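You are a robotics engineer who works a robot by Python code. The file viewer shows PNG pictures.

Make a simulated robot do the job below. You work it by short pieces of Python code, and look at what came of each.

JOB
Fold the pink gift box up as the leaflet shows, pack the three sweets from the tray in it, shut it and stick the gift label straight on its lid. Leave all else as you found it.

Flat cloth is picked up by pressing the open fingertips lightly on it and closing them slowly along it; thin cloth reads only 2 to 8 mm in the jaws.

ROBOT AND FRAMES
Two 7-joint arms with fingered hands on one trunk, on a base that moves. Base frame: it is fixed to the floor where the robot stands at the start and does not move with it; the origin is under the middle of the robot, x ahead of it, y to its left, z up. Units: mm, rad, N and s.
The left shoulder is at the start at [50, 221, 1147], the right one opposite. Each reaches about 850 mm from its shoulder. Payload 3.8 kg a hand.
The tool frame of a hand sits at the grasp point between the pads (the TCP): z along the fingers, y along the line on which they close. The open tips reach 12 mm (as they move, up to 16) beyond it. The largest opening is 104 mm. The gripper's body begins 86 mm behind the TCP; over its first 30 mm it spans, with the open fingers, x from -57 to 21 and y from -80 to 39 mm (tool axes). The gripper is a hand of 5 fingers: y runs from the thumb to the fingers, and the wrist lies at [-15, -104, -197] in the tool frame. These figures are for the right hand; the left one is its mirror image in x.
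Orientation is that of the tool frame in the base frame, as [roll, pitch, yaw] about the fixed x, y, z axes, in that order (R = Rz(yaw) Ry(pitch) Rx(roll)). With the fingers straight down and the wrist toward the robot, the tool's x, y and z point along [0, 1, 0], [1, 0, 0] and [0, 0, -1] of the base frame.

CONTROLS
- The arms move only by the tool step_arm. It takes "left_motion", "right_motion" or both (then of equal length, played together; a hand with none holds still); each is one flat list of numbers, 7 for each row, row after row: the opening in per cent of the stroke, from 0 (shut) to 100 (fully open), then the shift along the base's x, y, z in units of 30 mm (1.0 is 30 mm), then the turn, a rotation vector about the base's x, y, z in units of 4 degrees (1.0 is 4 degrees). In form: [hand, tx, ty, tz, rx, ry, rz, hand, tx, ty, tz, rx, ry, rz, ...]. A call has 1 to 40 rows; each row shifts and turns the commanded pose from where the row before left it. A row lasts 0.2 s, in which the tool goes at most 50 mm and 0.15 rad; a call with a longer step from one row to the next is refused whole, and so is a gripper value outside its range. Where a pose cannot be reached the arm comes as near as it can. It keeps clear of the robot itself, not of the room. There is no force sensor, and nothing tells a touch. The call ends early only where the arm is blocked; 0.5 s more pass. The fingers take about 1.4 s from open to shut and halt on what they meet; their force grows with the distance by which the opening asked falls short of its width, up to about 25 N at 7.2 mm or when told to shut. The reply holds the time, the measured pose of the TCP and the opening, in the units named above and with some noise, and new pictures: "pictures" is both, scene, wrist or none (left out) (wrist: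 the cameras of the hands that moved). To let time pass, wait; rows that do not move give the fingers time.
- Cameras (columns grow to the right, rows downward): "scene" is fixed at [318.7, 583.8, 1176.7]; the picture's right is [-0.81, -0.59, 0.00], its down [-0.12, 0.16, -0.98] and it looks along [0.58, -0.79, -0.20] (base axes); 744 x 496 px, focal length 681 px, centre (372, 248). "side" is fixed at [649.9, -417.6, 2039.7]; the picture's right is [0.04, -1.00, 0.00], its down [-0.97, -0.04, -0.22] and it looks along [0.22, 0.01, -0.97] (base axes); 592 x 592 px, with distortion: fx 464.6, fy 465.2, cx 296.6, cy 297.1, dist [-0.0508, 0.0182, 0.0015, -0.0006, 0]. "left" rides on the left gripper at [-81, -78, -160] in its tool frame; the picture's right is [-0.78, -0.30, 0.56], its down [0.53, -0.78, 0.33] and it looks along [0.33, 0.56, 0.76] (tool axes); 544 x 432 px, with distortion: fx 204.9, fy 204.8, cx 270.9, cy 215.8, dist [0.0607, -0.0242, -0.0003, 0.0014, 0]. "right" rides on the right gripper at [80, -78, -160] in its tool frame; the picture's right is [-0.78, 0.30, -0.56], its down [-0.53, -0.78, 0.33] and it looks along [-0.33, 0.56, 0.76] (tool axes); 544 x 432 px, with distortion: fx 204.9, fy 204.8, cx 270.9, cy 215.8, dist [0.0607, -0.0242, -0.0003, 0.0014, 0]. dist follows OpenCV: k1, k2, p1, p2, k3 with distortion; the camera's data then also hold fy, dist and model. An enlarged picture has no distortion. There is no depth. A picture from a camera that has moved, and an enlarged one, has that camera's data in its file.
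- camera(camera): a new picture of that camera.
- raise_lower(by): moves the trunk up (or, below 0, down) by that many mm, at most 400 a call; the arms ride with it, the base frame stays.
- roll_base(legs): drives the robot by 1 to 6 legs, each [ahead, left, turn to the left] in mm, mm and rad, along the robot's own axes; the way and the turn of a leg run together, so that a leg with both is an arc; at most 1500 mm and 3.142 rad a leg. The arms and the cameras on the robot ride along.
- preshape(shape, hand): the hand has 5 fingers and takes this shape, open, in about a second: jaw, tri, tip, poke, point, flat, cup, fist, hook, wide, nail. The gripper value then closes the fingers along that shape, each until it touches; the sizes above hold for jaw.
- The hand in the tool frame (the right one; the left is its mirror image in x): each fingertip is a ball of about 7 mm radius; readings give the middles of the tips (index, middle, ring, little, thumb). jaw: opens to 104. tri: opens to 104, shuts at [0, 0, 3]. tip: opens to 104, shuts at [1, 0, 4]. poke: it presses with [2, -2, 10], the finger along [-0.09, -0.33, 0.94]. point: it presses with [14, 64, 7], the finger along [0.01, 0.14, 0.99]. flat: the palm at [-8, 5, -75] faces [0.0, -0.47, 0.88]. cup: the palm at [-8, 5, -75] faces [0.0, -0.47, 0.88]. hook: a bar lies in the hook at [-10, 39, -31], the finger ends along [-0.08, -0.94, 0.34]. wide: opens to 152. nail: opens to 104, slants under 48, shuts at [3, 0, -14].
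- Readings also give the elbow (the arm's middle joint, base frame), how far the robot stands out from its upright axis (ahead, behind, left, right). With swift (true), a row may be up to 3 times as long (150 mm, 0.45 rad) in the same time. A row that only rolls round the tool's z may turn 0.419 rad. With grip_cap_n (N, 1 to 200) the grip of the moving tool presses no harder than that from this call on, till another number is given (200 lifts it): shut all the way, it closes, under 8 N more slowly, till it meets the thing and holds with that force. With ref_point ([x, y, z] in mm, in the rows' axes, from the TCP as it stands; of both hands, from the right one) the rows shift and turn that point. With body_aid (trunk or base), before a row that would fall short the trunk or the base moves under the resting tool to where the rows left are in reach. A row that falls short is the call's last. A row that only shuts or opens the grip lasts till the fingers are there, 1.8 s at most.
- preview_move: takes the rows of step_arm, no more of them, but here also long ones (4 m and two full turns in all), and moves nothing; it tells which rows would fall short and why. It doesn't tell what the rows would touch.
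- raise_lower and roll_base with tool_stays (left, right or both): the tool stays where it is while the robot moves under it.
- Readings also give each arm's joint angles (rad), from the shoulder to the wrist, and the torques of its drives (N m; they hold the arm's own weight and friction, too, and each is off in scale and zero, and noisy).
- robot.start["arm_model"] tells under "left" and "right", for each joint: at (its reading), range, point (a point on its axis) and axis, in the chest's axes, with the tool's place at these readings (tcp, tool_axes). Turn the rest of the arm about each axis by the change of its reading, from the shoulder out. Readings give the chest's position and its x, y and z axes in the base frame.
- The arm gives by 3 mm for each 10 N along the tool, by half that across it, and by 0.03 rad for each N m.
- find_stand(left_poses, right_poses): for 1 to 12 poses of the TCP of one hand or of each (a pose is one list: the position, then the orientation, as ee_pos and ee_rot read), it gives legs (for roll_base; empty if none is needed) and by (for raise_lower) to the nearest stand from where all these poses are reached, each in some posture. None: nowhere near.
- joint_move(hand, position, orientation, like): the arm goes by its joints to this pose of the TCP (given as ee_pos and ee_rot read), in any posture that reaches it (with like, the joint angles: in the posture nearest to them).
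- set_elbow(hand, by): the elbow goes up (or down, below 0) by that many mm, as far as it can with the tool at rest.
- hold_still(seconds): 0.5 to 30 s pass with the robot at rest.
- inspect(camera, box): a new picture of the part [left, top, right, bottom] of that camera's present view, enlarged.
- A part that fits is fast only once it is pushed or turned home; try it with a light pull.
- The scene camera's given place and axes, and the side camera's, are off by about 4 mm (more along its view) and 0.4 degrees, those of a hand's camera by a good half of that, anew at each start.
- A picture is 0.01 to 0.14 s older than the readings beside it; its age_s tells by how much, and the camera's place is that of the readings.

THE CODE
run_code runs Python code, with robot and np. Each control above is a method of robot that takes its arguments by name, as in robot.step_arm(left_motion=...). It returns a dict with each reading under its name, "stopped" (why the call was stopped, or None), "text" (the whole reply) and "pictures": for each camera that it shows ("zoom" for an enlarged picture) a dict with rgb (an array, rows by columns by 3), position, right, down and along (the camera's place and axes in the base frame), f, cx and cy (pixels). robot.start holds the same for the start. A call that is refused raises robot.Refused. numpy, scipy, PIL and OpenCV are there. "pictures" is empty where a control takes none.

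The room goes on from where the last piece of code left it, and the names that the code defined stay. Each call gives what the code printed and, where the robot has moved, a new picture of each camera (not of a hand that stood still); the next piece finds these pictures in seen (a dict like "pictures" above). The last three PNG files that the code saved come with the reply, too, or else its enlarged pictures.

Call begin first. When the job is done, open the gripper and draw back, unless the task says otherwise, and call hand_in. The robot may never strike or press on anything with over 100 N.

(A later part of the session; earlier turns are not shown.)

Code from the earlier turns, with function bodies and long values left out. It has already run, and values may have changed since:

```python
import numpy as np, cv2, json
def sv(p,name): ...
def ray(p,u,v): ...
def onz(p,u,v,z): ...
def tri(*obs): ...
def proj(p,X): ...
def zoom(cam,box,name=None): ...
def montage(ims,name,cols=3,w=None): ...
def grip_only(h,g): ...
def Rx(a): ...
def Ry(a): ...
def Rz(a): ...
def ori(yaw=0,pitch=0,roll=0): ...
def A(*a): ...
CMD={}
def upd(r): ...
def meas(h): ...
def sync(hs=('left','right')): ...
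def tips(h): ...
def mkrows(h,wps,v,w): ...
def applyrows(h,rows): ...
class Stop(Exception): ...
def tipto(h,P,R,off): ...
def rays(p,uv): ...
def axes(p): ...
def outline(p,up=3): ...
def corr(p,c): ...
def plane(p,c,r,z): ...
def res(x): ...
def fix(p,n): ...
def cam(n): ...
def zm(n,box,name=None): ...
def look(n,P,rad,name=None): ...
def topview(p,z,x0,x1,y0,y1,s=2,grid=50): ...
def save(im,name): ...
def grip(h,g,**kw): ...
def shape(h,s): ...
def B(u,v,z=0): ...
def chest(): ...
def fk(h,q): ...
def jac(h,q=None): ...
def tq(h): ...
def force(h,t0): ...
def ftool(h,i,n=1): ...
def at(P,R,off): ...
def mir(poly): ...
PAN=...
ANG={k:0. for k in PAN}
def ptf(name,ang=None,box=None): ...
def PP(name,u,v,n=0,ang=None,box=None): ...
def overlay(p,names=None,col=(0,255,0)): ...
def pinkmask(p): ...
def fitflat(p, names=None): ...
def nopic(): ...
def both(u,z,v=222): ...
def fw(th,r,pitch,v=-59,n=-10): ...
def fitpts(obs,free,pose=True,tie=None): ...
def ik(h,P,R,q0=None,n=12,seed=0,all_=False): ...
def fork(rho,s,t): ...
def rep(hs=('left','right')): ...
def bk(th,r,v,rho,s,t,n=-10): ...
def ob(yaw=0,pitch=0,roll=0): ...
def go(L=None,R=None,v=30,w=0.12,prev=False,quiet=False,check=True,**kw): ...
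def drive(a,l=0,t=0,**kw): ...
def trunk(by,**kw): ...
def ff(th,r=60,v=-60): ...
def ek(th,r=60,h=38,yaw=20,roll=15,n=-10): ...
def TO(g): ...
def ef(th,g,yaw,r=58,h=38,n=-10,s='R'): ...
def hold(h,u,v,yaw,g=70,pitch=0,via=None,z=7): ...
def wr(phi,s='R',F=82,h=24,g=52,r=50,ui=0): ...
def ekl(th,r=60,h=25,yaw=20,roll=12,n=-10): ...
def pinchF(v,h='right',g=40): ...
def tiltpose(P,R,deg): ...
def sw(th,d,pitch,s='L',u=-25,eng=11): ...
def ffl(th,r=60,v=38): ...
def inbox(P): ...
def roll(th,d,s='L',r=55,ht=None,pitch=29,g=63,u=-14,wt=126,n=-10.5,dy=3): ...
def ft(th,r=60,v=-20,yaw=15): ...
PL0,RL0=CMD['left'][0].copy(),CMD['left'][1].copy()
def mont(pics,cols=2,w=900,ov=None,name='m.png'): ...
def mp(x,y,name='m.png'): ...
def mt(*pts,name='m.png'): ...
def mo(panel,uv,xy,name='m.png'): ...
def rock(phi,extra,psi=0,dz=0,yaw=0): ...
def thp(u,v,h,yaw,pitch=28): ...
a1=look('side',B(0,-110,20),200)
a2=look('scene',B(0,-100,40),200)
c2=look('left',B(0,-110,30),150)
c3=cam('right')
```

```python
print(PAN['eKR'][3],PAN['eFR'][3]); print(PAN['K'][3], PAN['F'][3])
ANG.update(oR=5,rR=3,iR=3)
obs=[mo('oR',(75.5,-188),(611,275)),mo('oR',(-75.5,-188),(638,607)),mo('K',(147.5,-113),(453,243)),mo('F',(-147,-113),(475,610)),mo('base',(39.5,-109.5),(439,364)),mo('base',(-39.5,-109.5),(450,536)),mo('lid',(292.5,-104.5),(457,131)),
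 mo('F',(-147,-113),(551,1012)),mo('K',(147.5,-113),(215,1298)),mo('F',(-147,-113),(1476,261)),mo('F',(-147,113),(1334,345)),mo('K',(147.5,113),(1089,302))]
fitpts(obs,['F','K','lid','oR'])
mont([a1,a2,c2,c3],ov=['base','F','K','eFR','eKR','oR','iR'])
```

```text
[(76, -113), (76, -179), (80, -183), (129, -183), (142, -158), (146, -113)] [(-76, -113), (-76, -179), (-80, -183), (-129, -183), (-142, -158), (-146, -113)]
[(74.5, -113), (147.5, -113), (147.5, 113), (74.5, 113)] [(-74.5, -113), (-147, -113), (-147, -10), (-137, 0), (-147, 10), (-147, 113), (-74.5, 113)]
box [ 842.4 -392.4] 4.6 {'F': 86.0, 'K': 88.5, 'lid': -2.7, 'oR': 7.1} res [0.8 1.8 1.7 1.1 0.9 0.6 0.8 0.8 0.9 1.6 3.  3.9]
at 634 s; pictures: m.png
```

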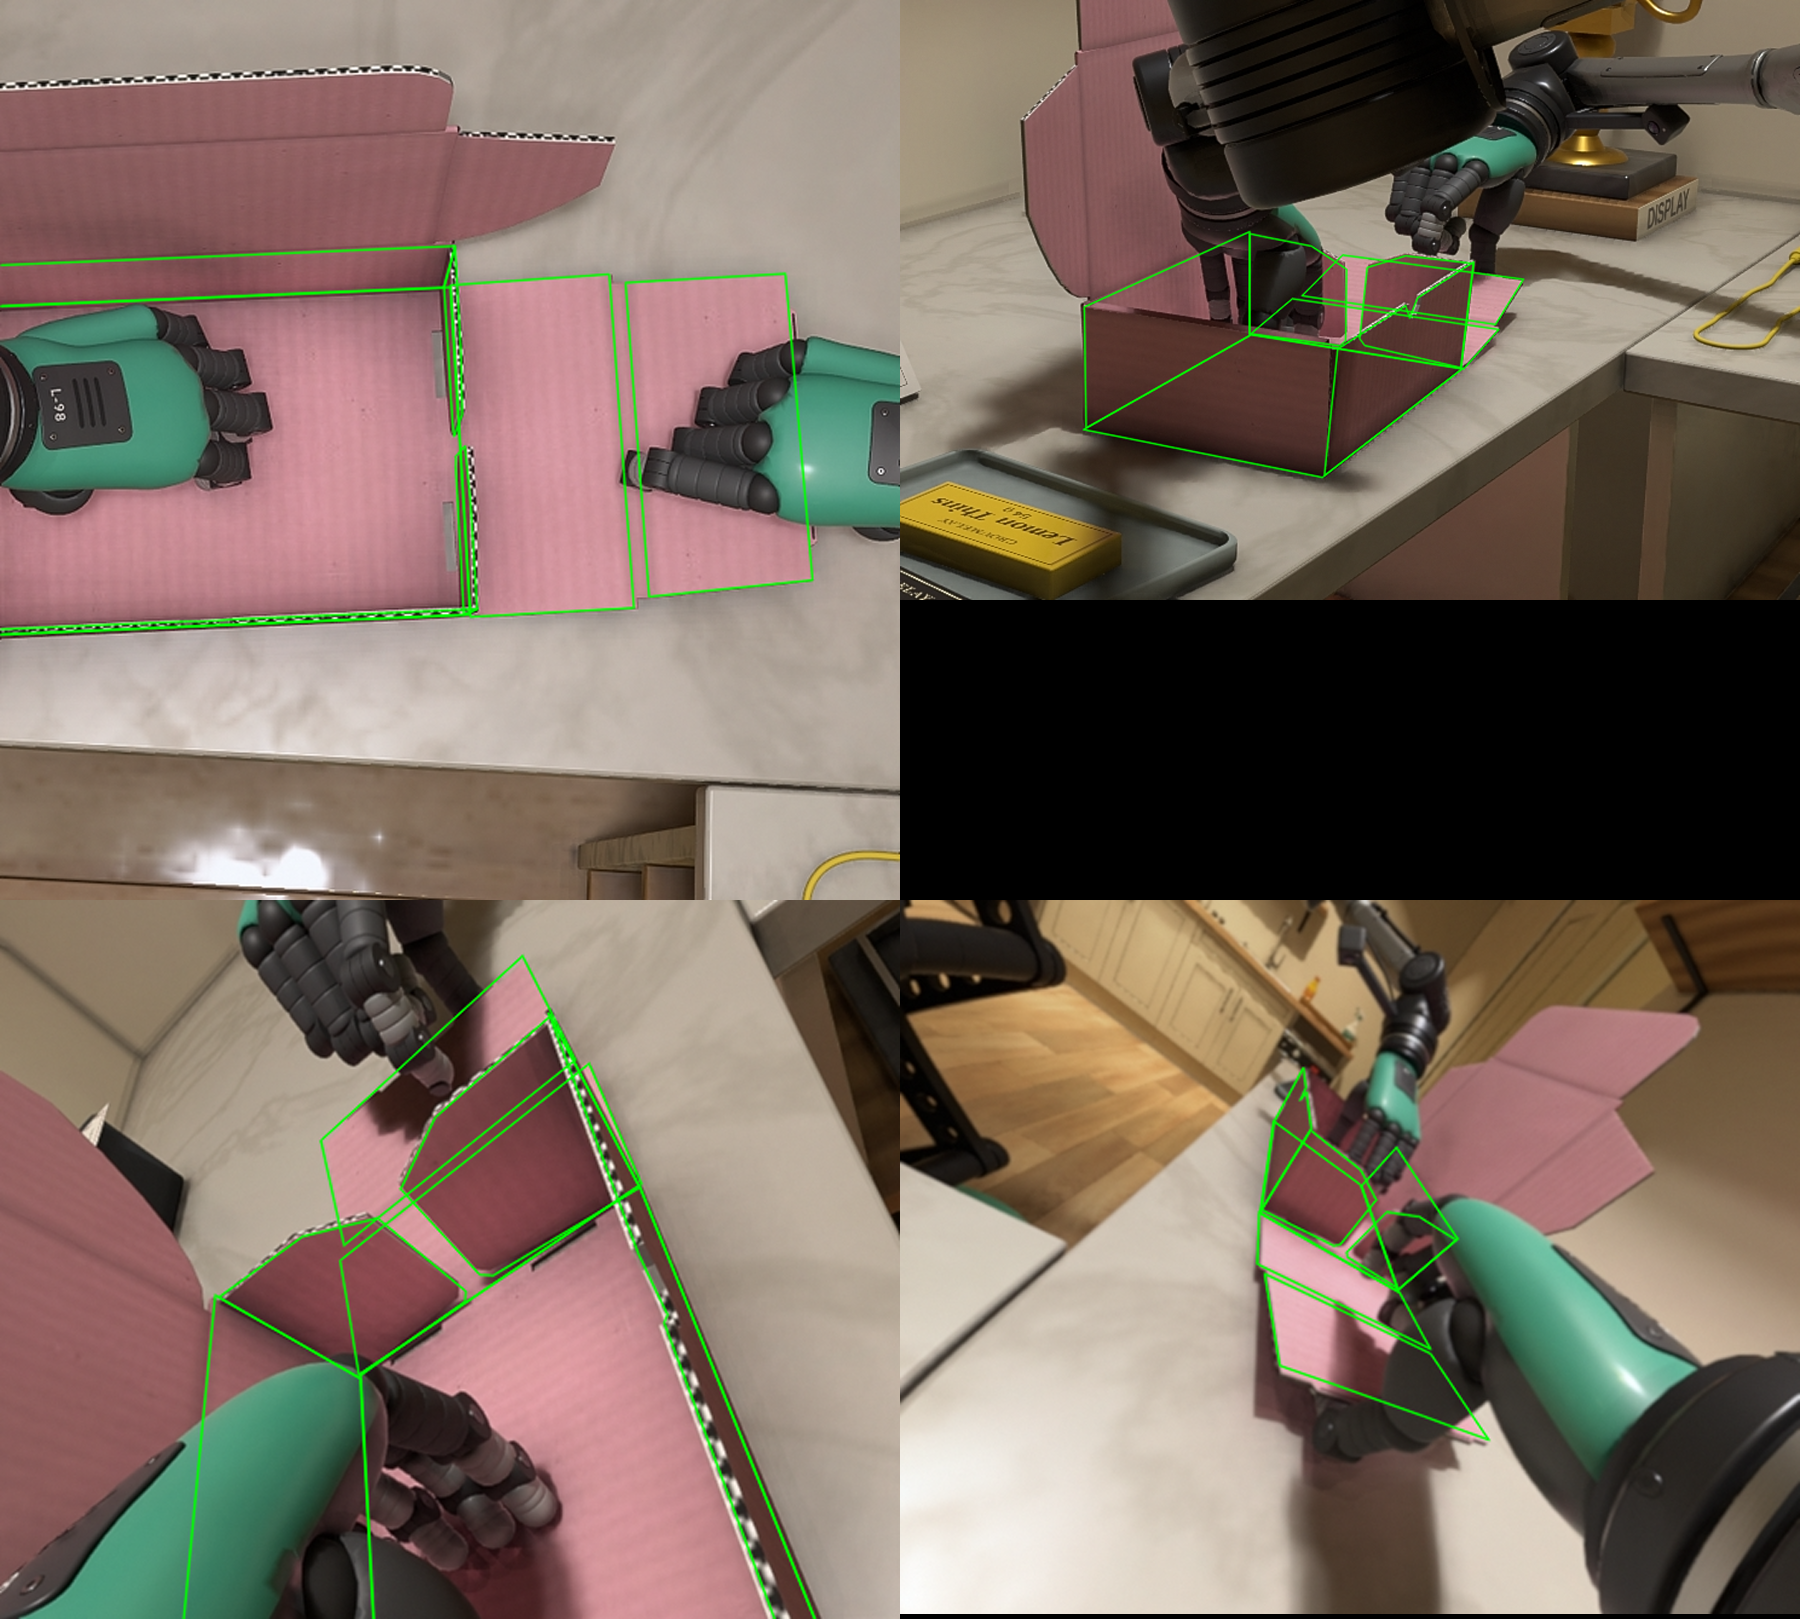

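```python
def swR(th,d,pitch,yaw=82,u=-27,eng=11):
    R=ob(yaw,pitch)
    return (at(PP('iR',u,-(266-eng),-10,{'oR':th,'rR':d,'iR':d}),R,A(0.7,-37.4,-6.5)),R)
path=[(7,3,28),(13,6,27),(20,9,25),(30,11,22),(42,12,20),(54,11,20),(66,11,20),(78,11,20),(88,11,20),(90,20,22)]
for p in path:
    P,R=swR(*p); W=P+R@A(-15,-104,-197); print(p,inbox(P),W,np.hypot(W[0]-882,W[1]+895).round())
print(inbox(tips('right')[4]))
go(R=[swR(*p) for p in path],prev=True)
go(R=[swR(*p) for p in path[:5]],v=9,w=0.05)
a1=look('side',B(0,-200,20),260); a2=look('scene',B(0,-150,80),200)
c2=look('left',B(0,-150,60),170); c3=cam('right')
ANG.update(oR=42,rR=12,iR=12)
mont([a1,a2,c2,c3],ov=['oR','iR'])
```

```text
(7, 3, 28) [ -21.3 -219.4   27.1] [ 843.  -797.8  970.7] 105.0
(13, 6, 27) [ -21.3 -215.6   47.5] [ 842.9 -791.7  994.3] 110.0
(20, 9, 25) [ -21.2 -207.    68.5] [ 842.5 -778.6 1021.6] 123.0
(30, 11, 22) [ -21.1 -191.8   91.2] [ 841.7 -756.1 1053.4] 145.0
(42, 12, 20) [ -21.1 -170.3  112.8] [ 840.3 -729.6 1080.8] 171.0
(54, 11, 20) [ -21.1 -148.6  128.6] [ 838.6 -708.  1096.6] 192.0
(66, 11, 20) [ -21.1 -122.   140.4] [ 836.4 -681.5 1108.4] 218.0
(78, 11, 20) [-21.1 -93.6 146.4] [ 834.2 -653.2 1114.5] 247.0
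(88, 11, 20) [-21.1 -69.4 146.9] [ 832.2 -629.  1114.9] 271.0
(90, 20, 22) [-21.1 -46.  140.5] [ 830.  -610.9 1102.6] 289.0
[ -32.8 -256.    14.3]
11 rows: every row is in reach
R [ 836.4 -563.3  931.6] err [1.3 0.6 0.3] [ 0.4 -0.3  0. ] w 58.3 q [0.69, 0.61, -0.11, 1.19, 1.6, -1.75, -1.41] el [ 523. -674. 1029.]
at 638 s; pictures: scene, right, side, m.png
```

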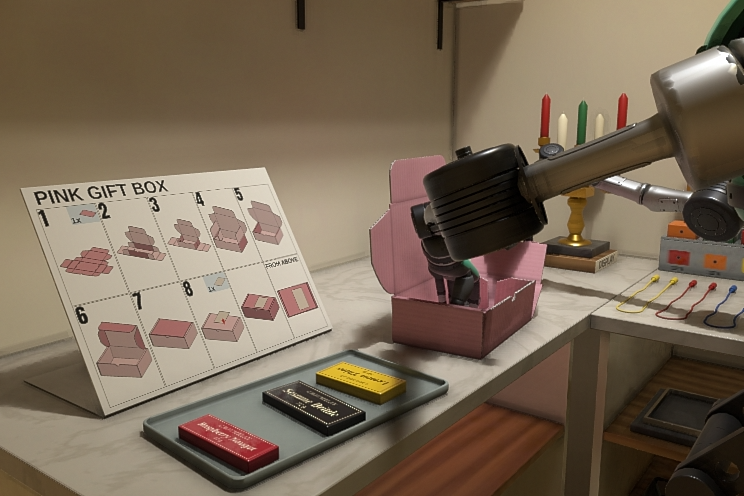

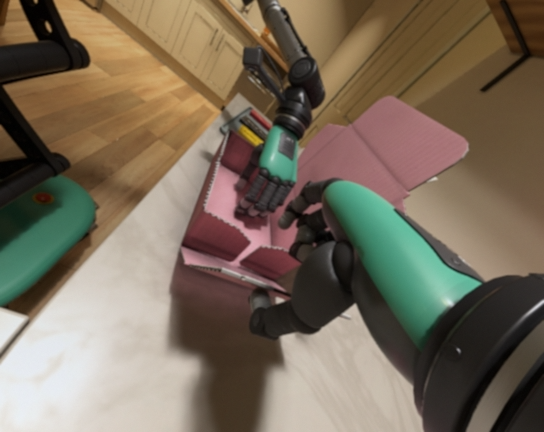

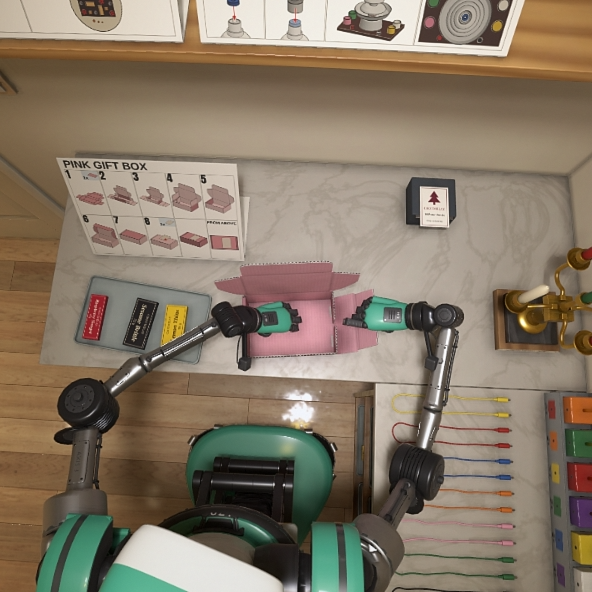

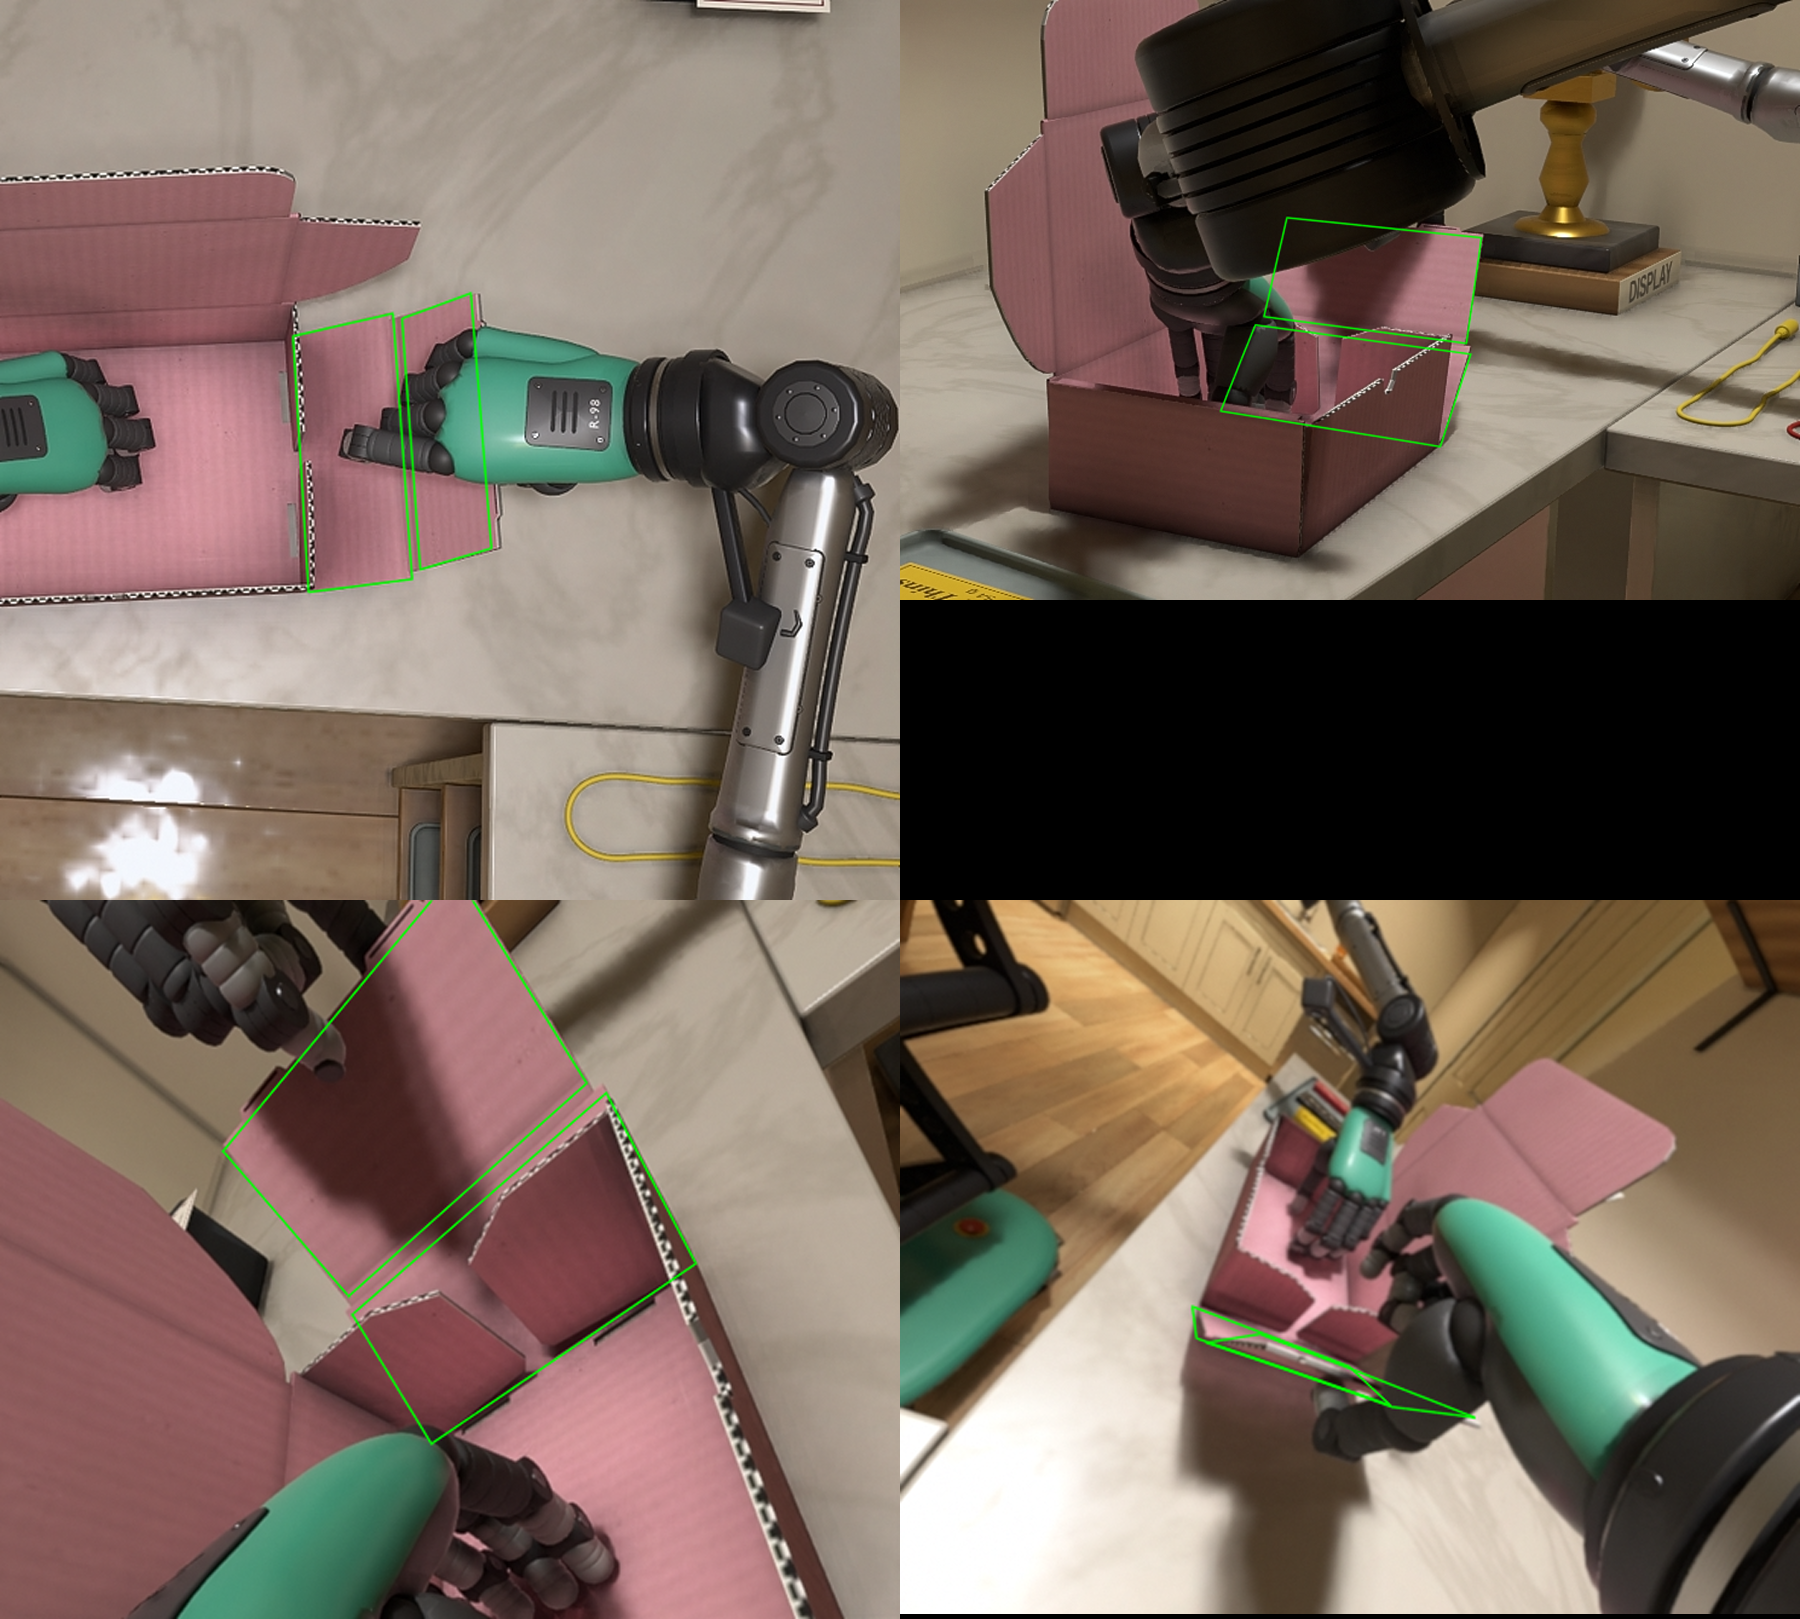

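```python
go(R=[swR(*p,yaw=85) for p in path[5:-1]]+[swR(90,18,22,yaw=85),12],v=9,w=0.05)
a1=look('side',B(0,-100,20),260); a2=look('scene',B(0,-150,80),200)
c2=look('left',B(0,-110,70),150); c3=cam('right')
ANG.update(oR=90,rR=18,iR=18)
mont([a1,a2,c2,c3],ov=['oR','iR'])
```

```text
R [ 824.6 -445.4  961.2] err [ 1.2 -1.5  0.1] [ 0.  -0.1  0.2] w 58.3 q [0.66, 0.47, -0.19, 1.46, 1.57, -1.67, -1.18] el [ 528. -640. 1002.]
at 644 s; pictures: scene, right, side, m.png
```

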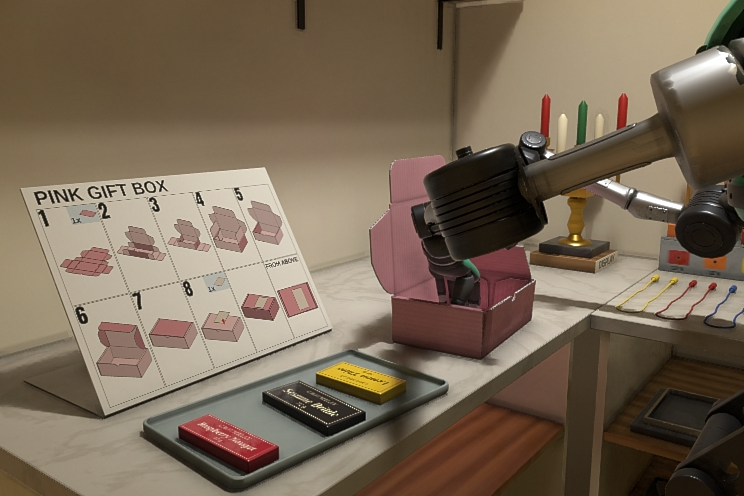

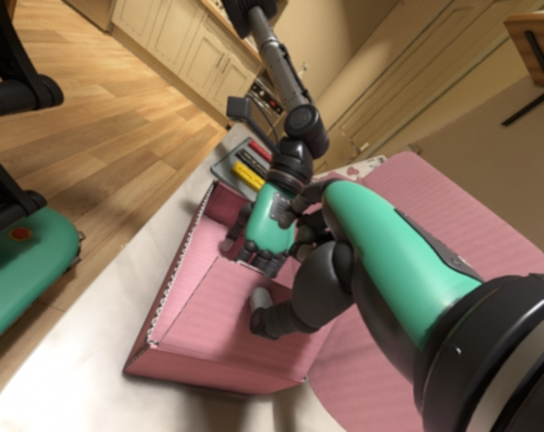

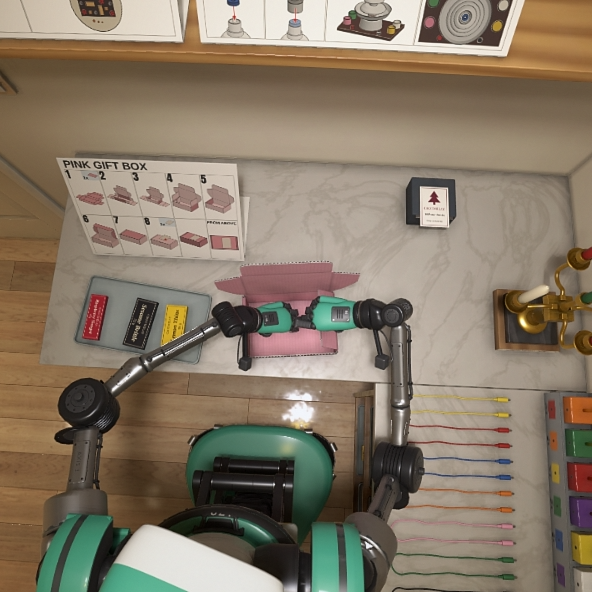

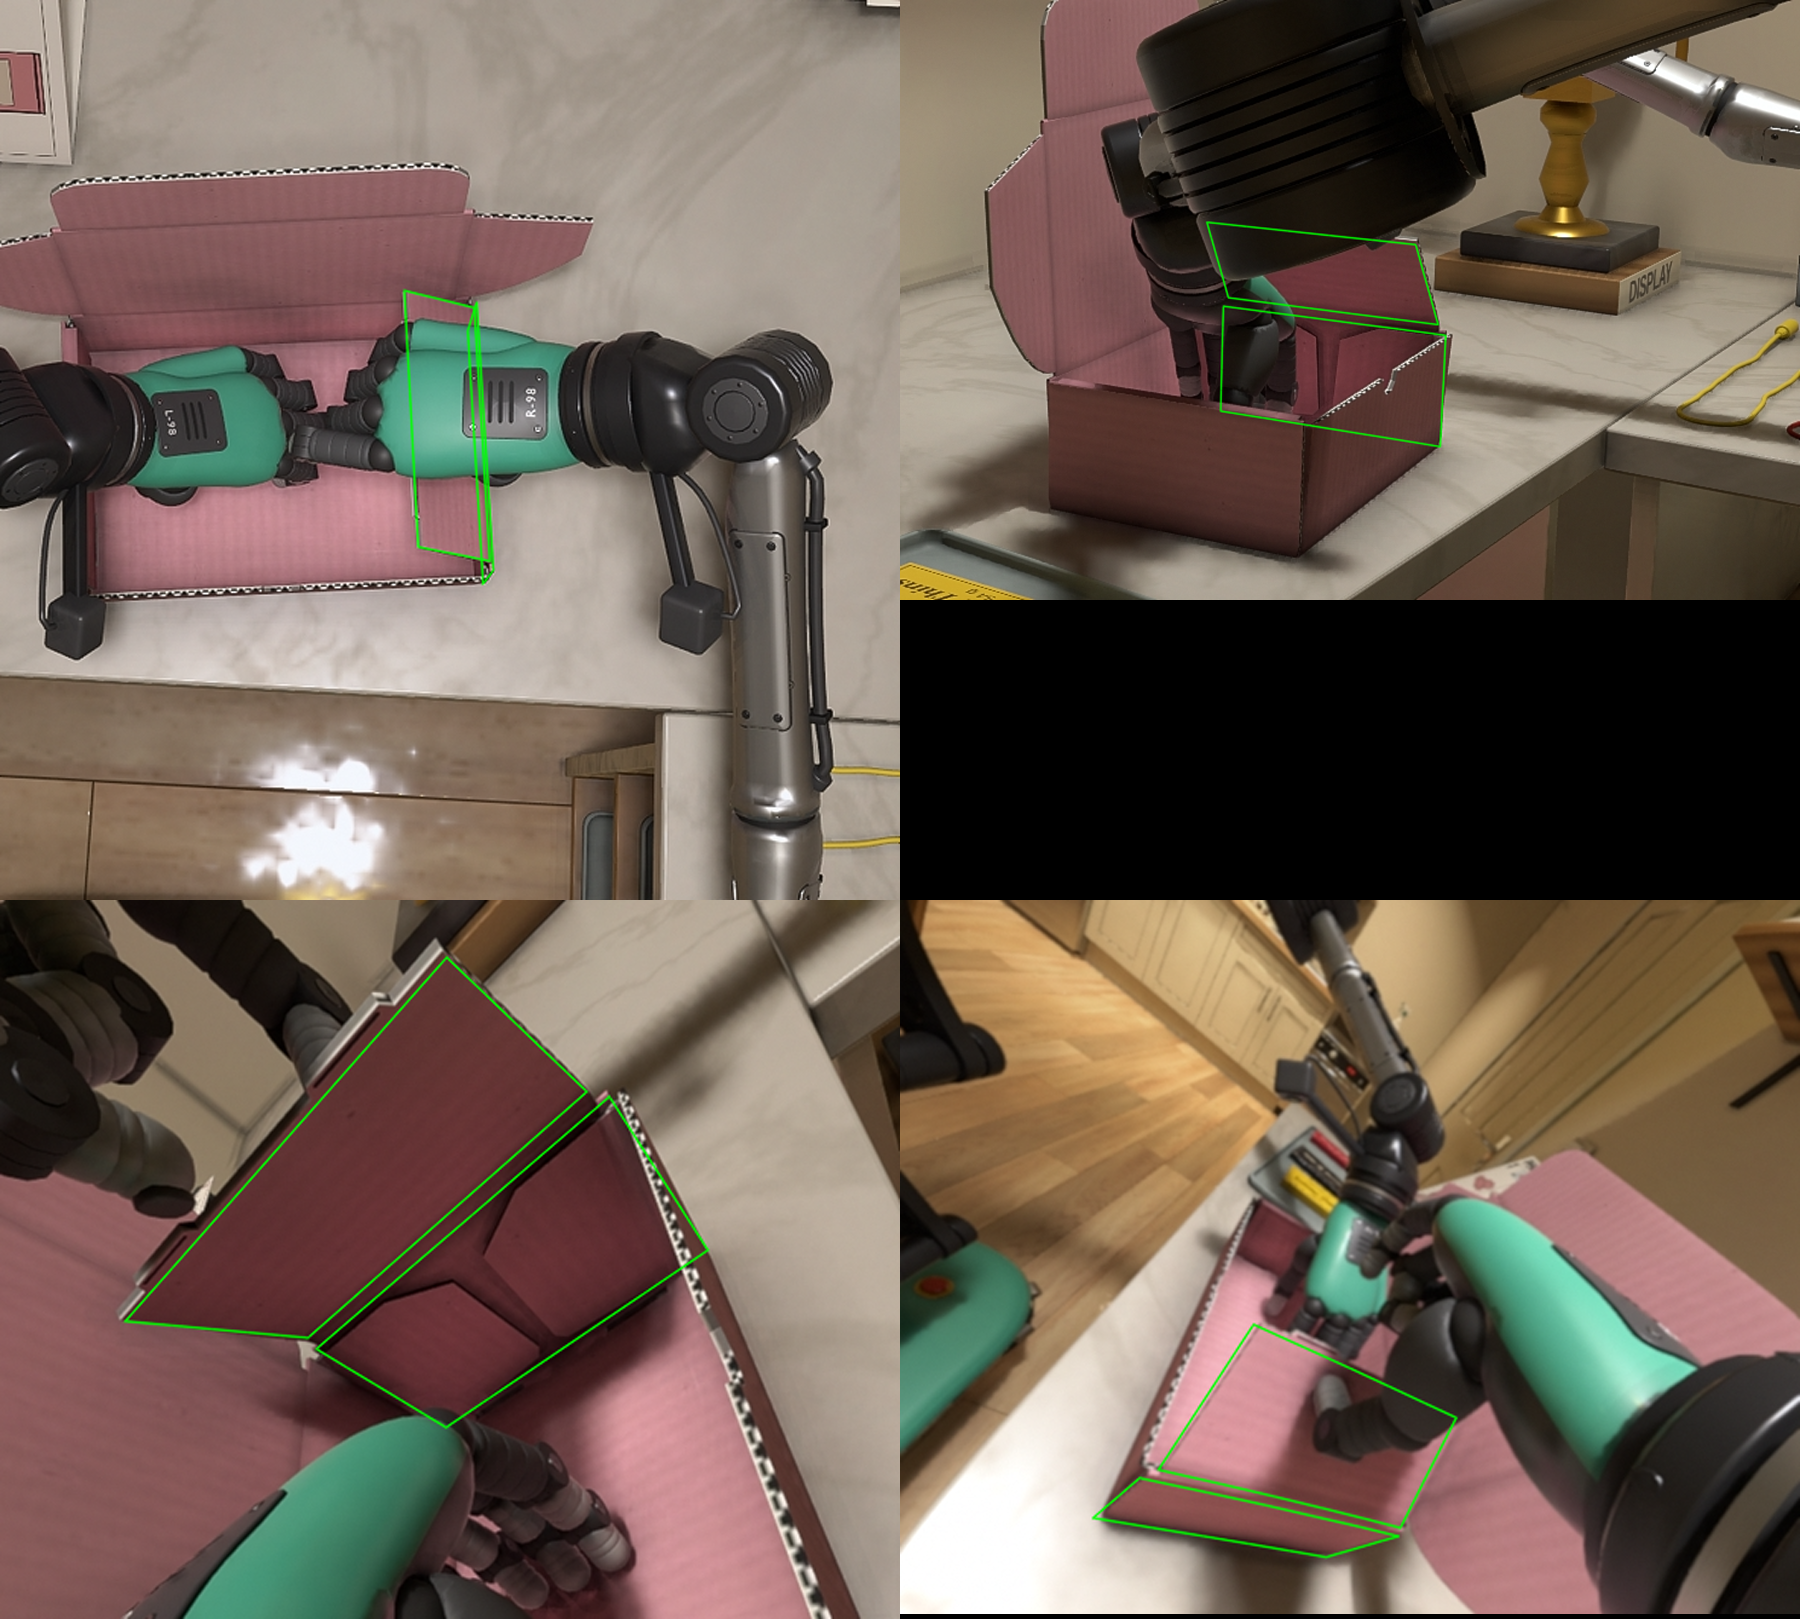

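```python
go(R=[swR(88,11,20,85),swR(78,8,20,85),swR(66,6,20,85),swR(54,5,20,85),swR(48,4,20,85)],v=14,w=0.05,quiet=True)
P,R=CMD['right']
go(R=[(P+A(0,-6,85),R)],v=16)
grip('right',100,grip_cap_n=25); shape('right','jaw')
a1=look('side',B(0,-100,20),260); a2=look('scene',B(0,-150,80),200)
c2=look('left',B(0,-110,70),150); c3=look('right',B(0,-130,60),170)
ANG.update(oR=60,rR=5,iR=5)
mont([a1,a2,c2,c3],ov=['oR','iR','eFR','eKR','F','K'])
```

```text
R [ 833.7 -572.7 1015.5] err [0.3 0.2 0.6] [ 0.3 -0.2  0.2] w 58.3 q [0.85, 0.72, -0.23, 1.22, 1.76, -1.82, -1.3] el [ 536. -694. 1068.]
at 651 s; pictures: scene, right, side, m.png
```

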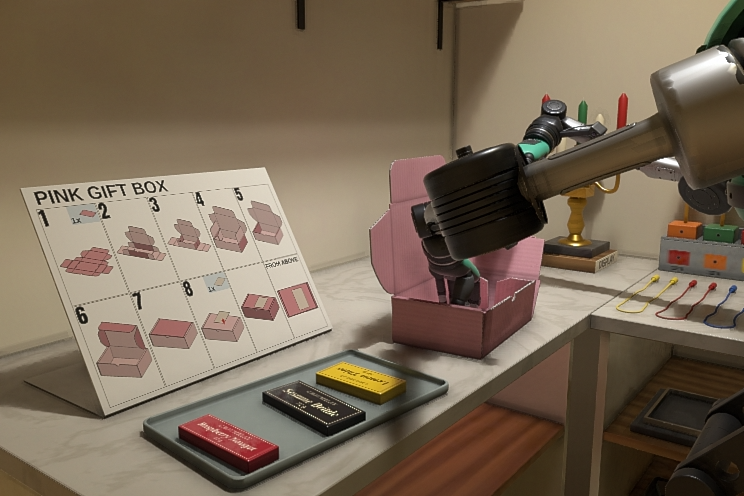

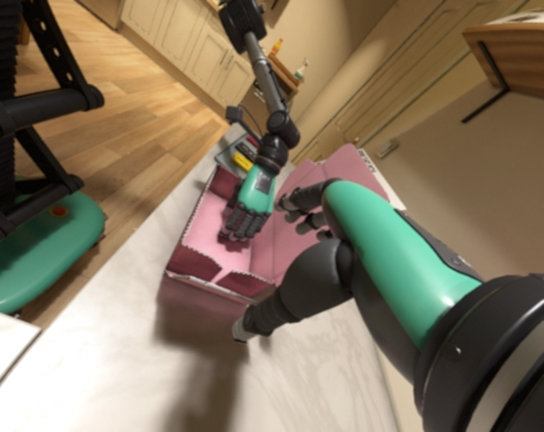

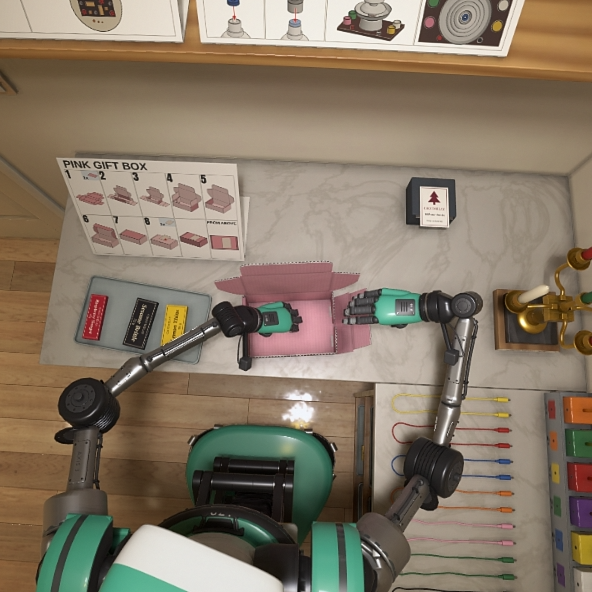

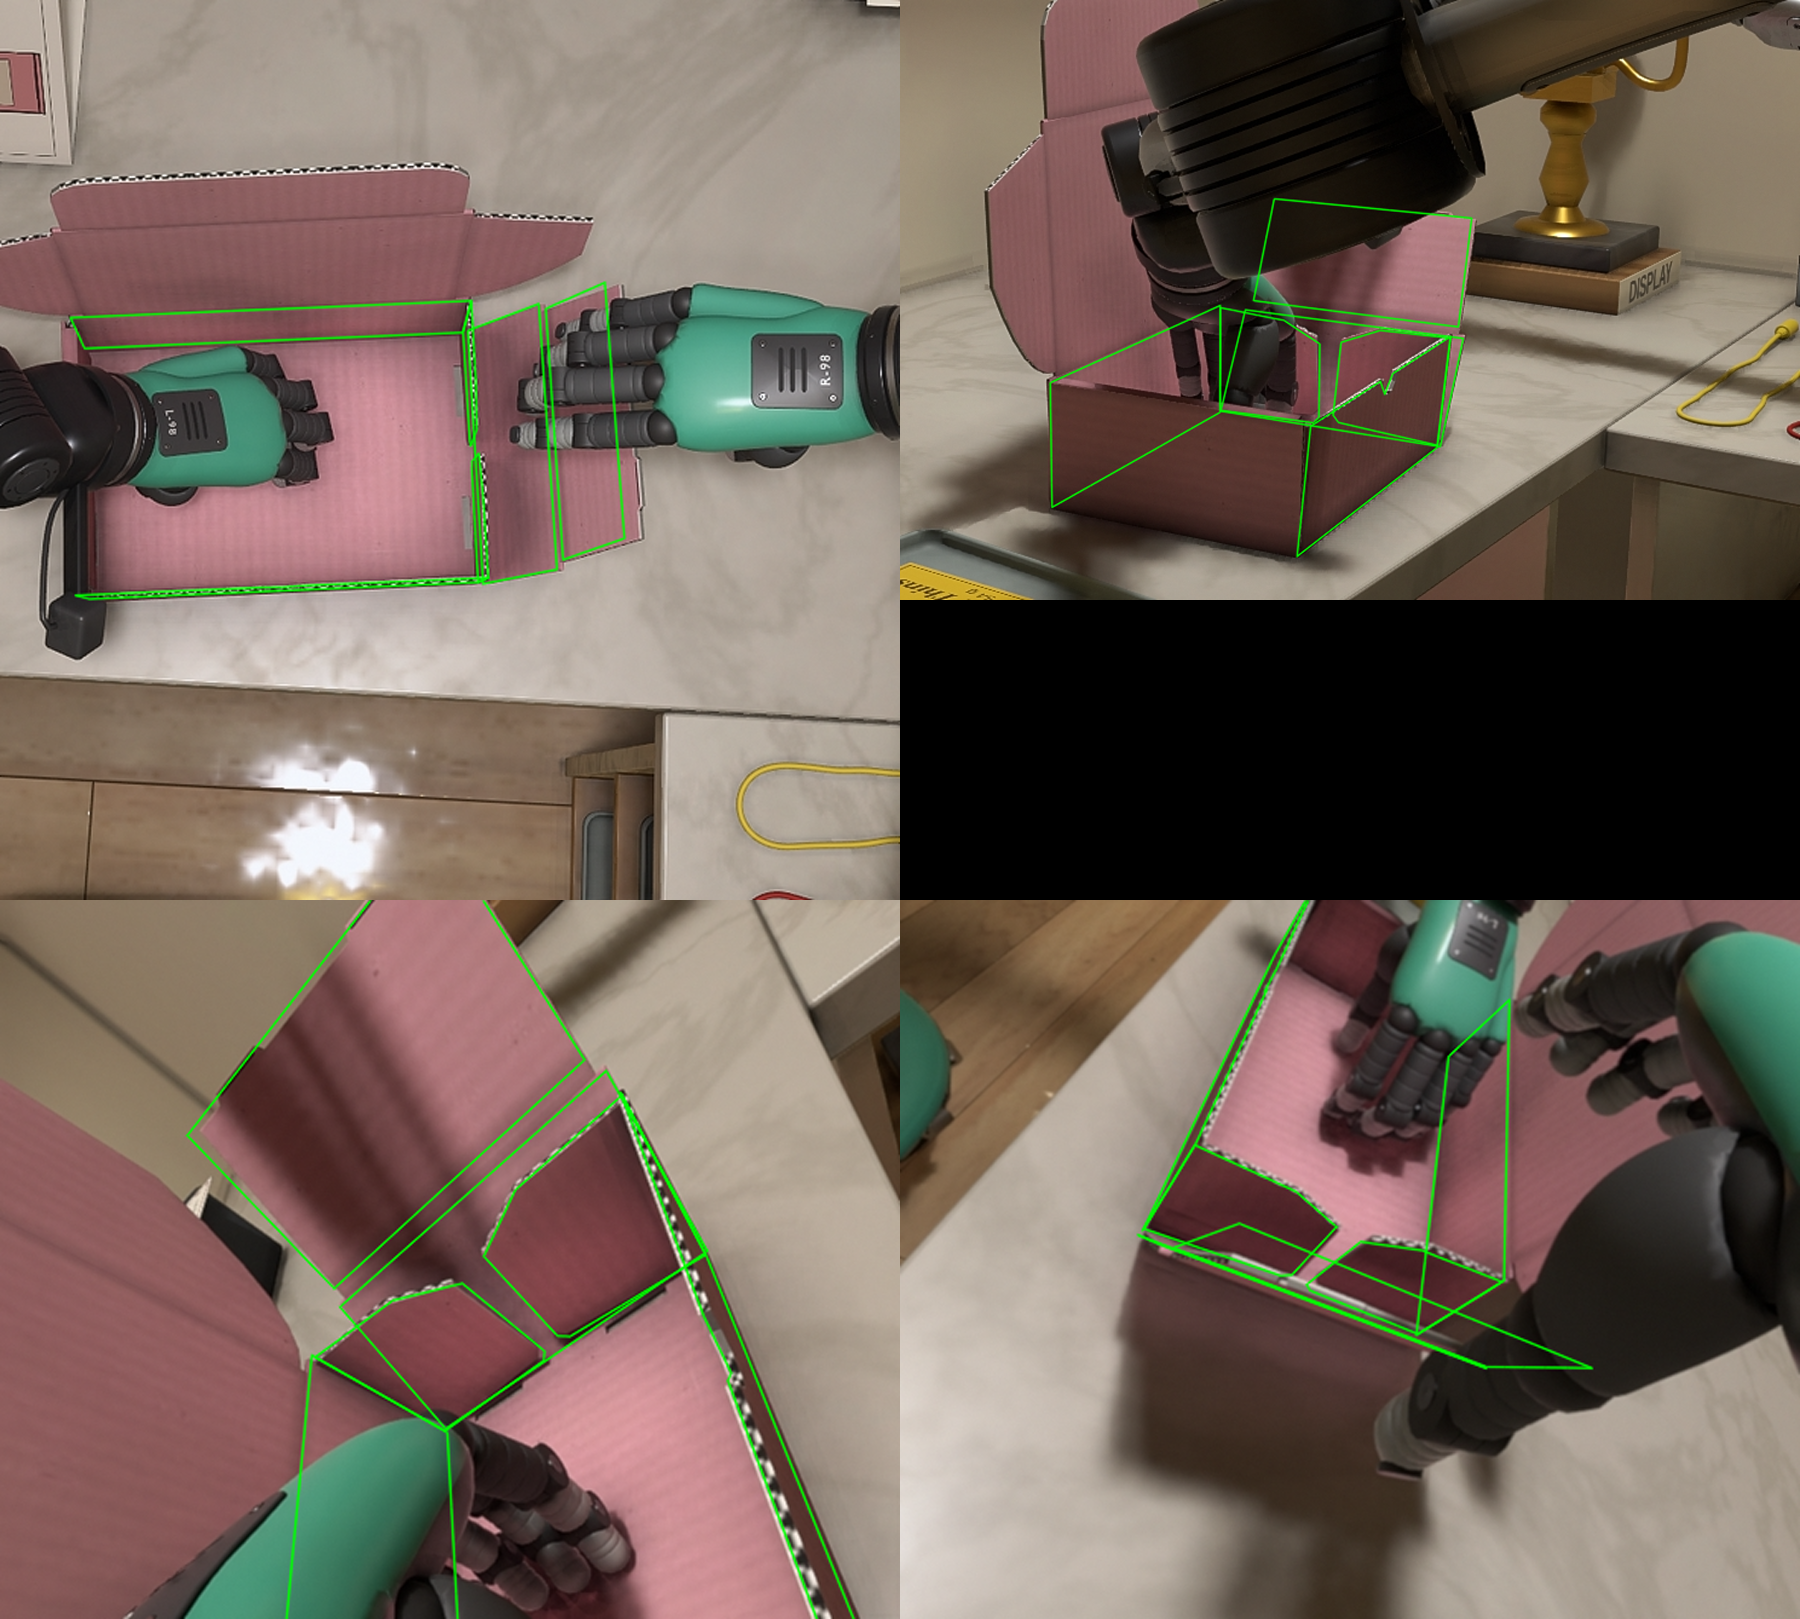

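```python
ANG.update(oR=58,rR=1.5,iR=1.5)
def rr(th,d,yaw=90,**k): return roll(th,d,s='R',dy=yaw-90,**k)
def wcheck(pl):
    for p in pl:
        P,R=p[0],p[1]; W=P+R@A(-15,-104,-197); print(inbox(P),'W',W,np.hypot(W[0]-882,W[1]+895).round(), p[2:] )
s0=rr(52,2,66,r=60)
pl=[(s0[0]+A(0,25,85),ob(62,22),63),(s0[0]+A(0,-2,50),ob(62,27),63),s0,rr(58,5,70),rr(68,10,78),rr(78,12,85),rr(88,13,90),rr(90,22),rr(90,33),rr(90,45)]
wcheck(pl)
go(R=pl,prev=True)
print(inbox(PP('iR',0,-269,-3)))
for p in pl[:3]: print(inbox(p[0]+p[1]@A(0,40,4)))
nopic()
```

```text
[ -26.9 -215.3  177. ] W [ 779.2 -771.5 1139.2] 161.0 (63,)
[ -29.1 -242.2  142. ] W [ 774.5 -809.4 1088.8] 137.0 (63,)
[ -28.9 -240.2   92. ] W [ 785.2 -815.1 1032.4] 125.0 (63.0,)
[ -26.6 -222.2  100.1] W [ 798.9 -799.8 1040.5] 126.0 (63.0,)
[ -21.6 -192.8  113.9] W [ 827.3 -773.2 1054.3] 134.0 (63.0,)
[ -17.2 -166.4  119.1] W [ 852.5 -746.2 1059.5] 152.0 (63.0,)
[ -14.  -141.1  119.1] W [ 869.8 -718.9 1059.4] 177.0 (63.0,)
[ -14.  -119.4  111.1] W [ 868.1 -697.3 1051.5] 198.0 (63.0,)
[ -14.  -102.9   95.6] W [ 866.7 -680.8 1035.9] 215.0 (63.0,)
[-14.  -92.8  73.2] W [ 865.9 -670.7 1013.6] 225.0 (63.0,)
17 rows: every row is in reach
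[  -0.  -196.2  131.9]
[  -8.8 -181.3  188.3]
[ -11.5 -209.2  156.6]
[ -13.9 -206.5  107.9]
at 651 s; pictures: scene, side, a.png
```

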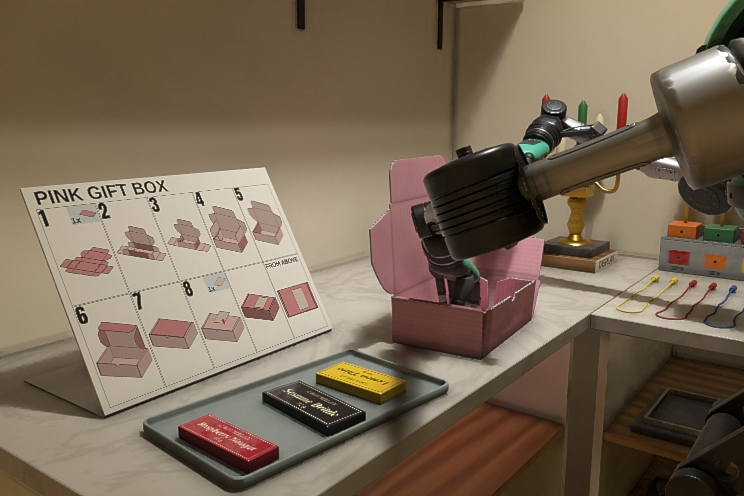

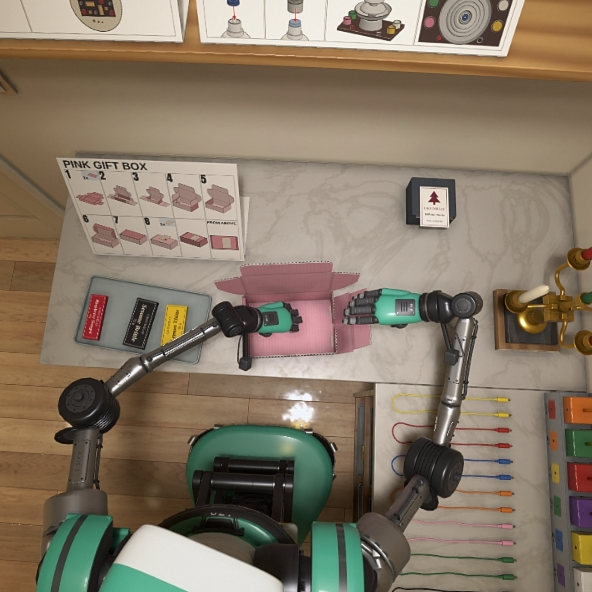

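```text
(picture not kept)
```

```python
go(R=pl[:2],v=18,w=0.07,quiet=True)
go(R=pl[2:3],v=10,quiet=True)
go(R=pl[3:8],v=9,w=0.05)
a1=look('side',B(0,-100,20),260); a2=look('scene',B(0,-150,80),200)
c2=look('left',B(0,-110,70),150); c3=look('right',B(0,-130,60),170)
ANG.update(oR=90,rR=22,iR=22)
mont([a1,a2,c2,c3],ov=['oR','iR'])
```

```text
R [ 839.2 -512.6  931. ] err [1.2 0.  1.4] [ 0.1 -0.5 -0.1] w 63.9 q [0.78, 0.55, -0.24, 1.05, 1.74, -1.77, -1.52] el [ 545. -653. 1032.]
at 659 s; pictures: scene, right, side, m.png
```

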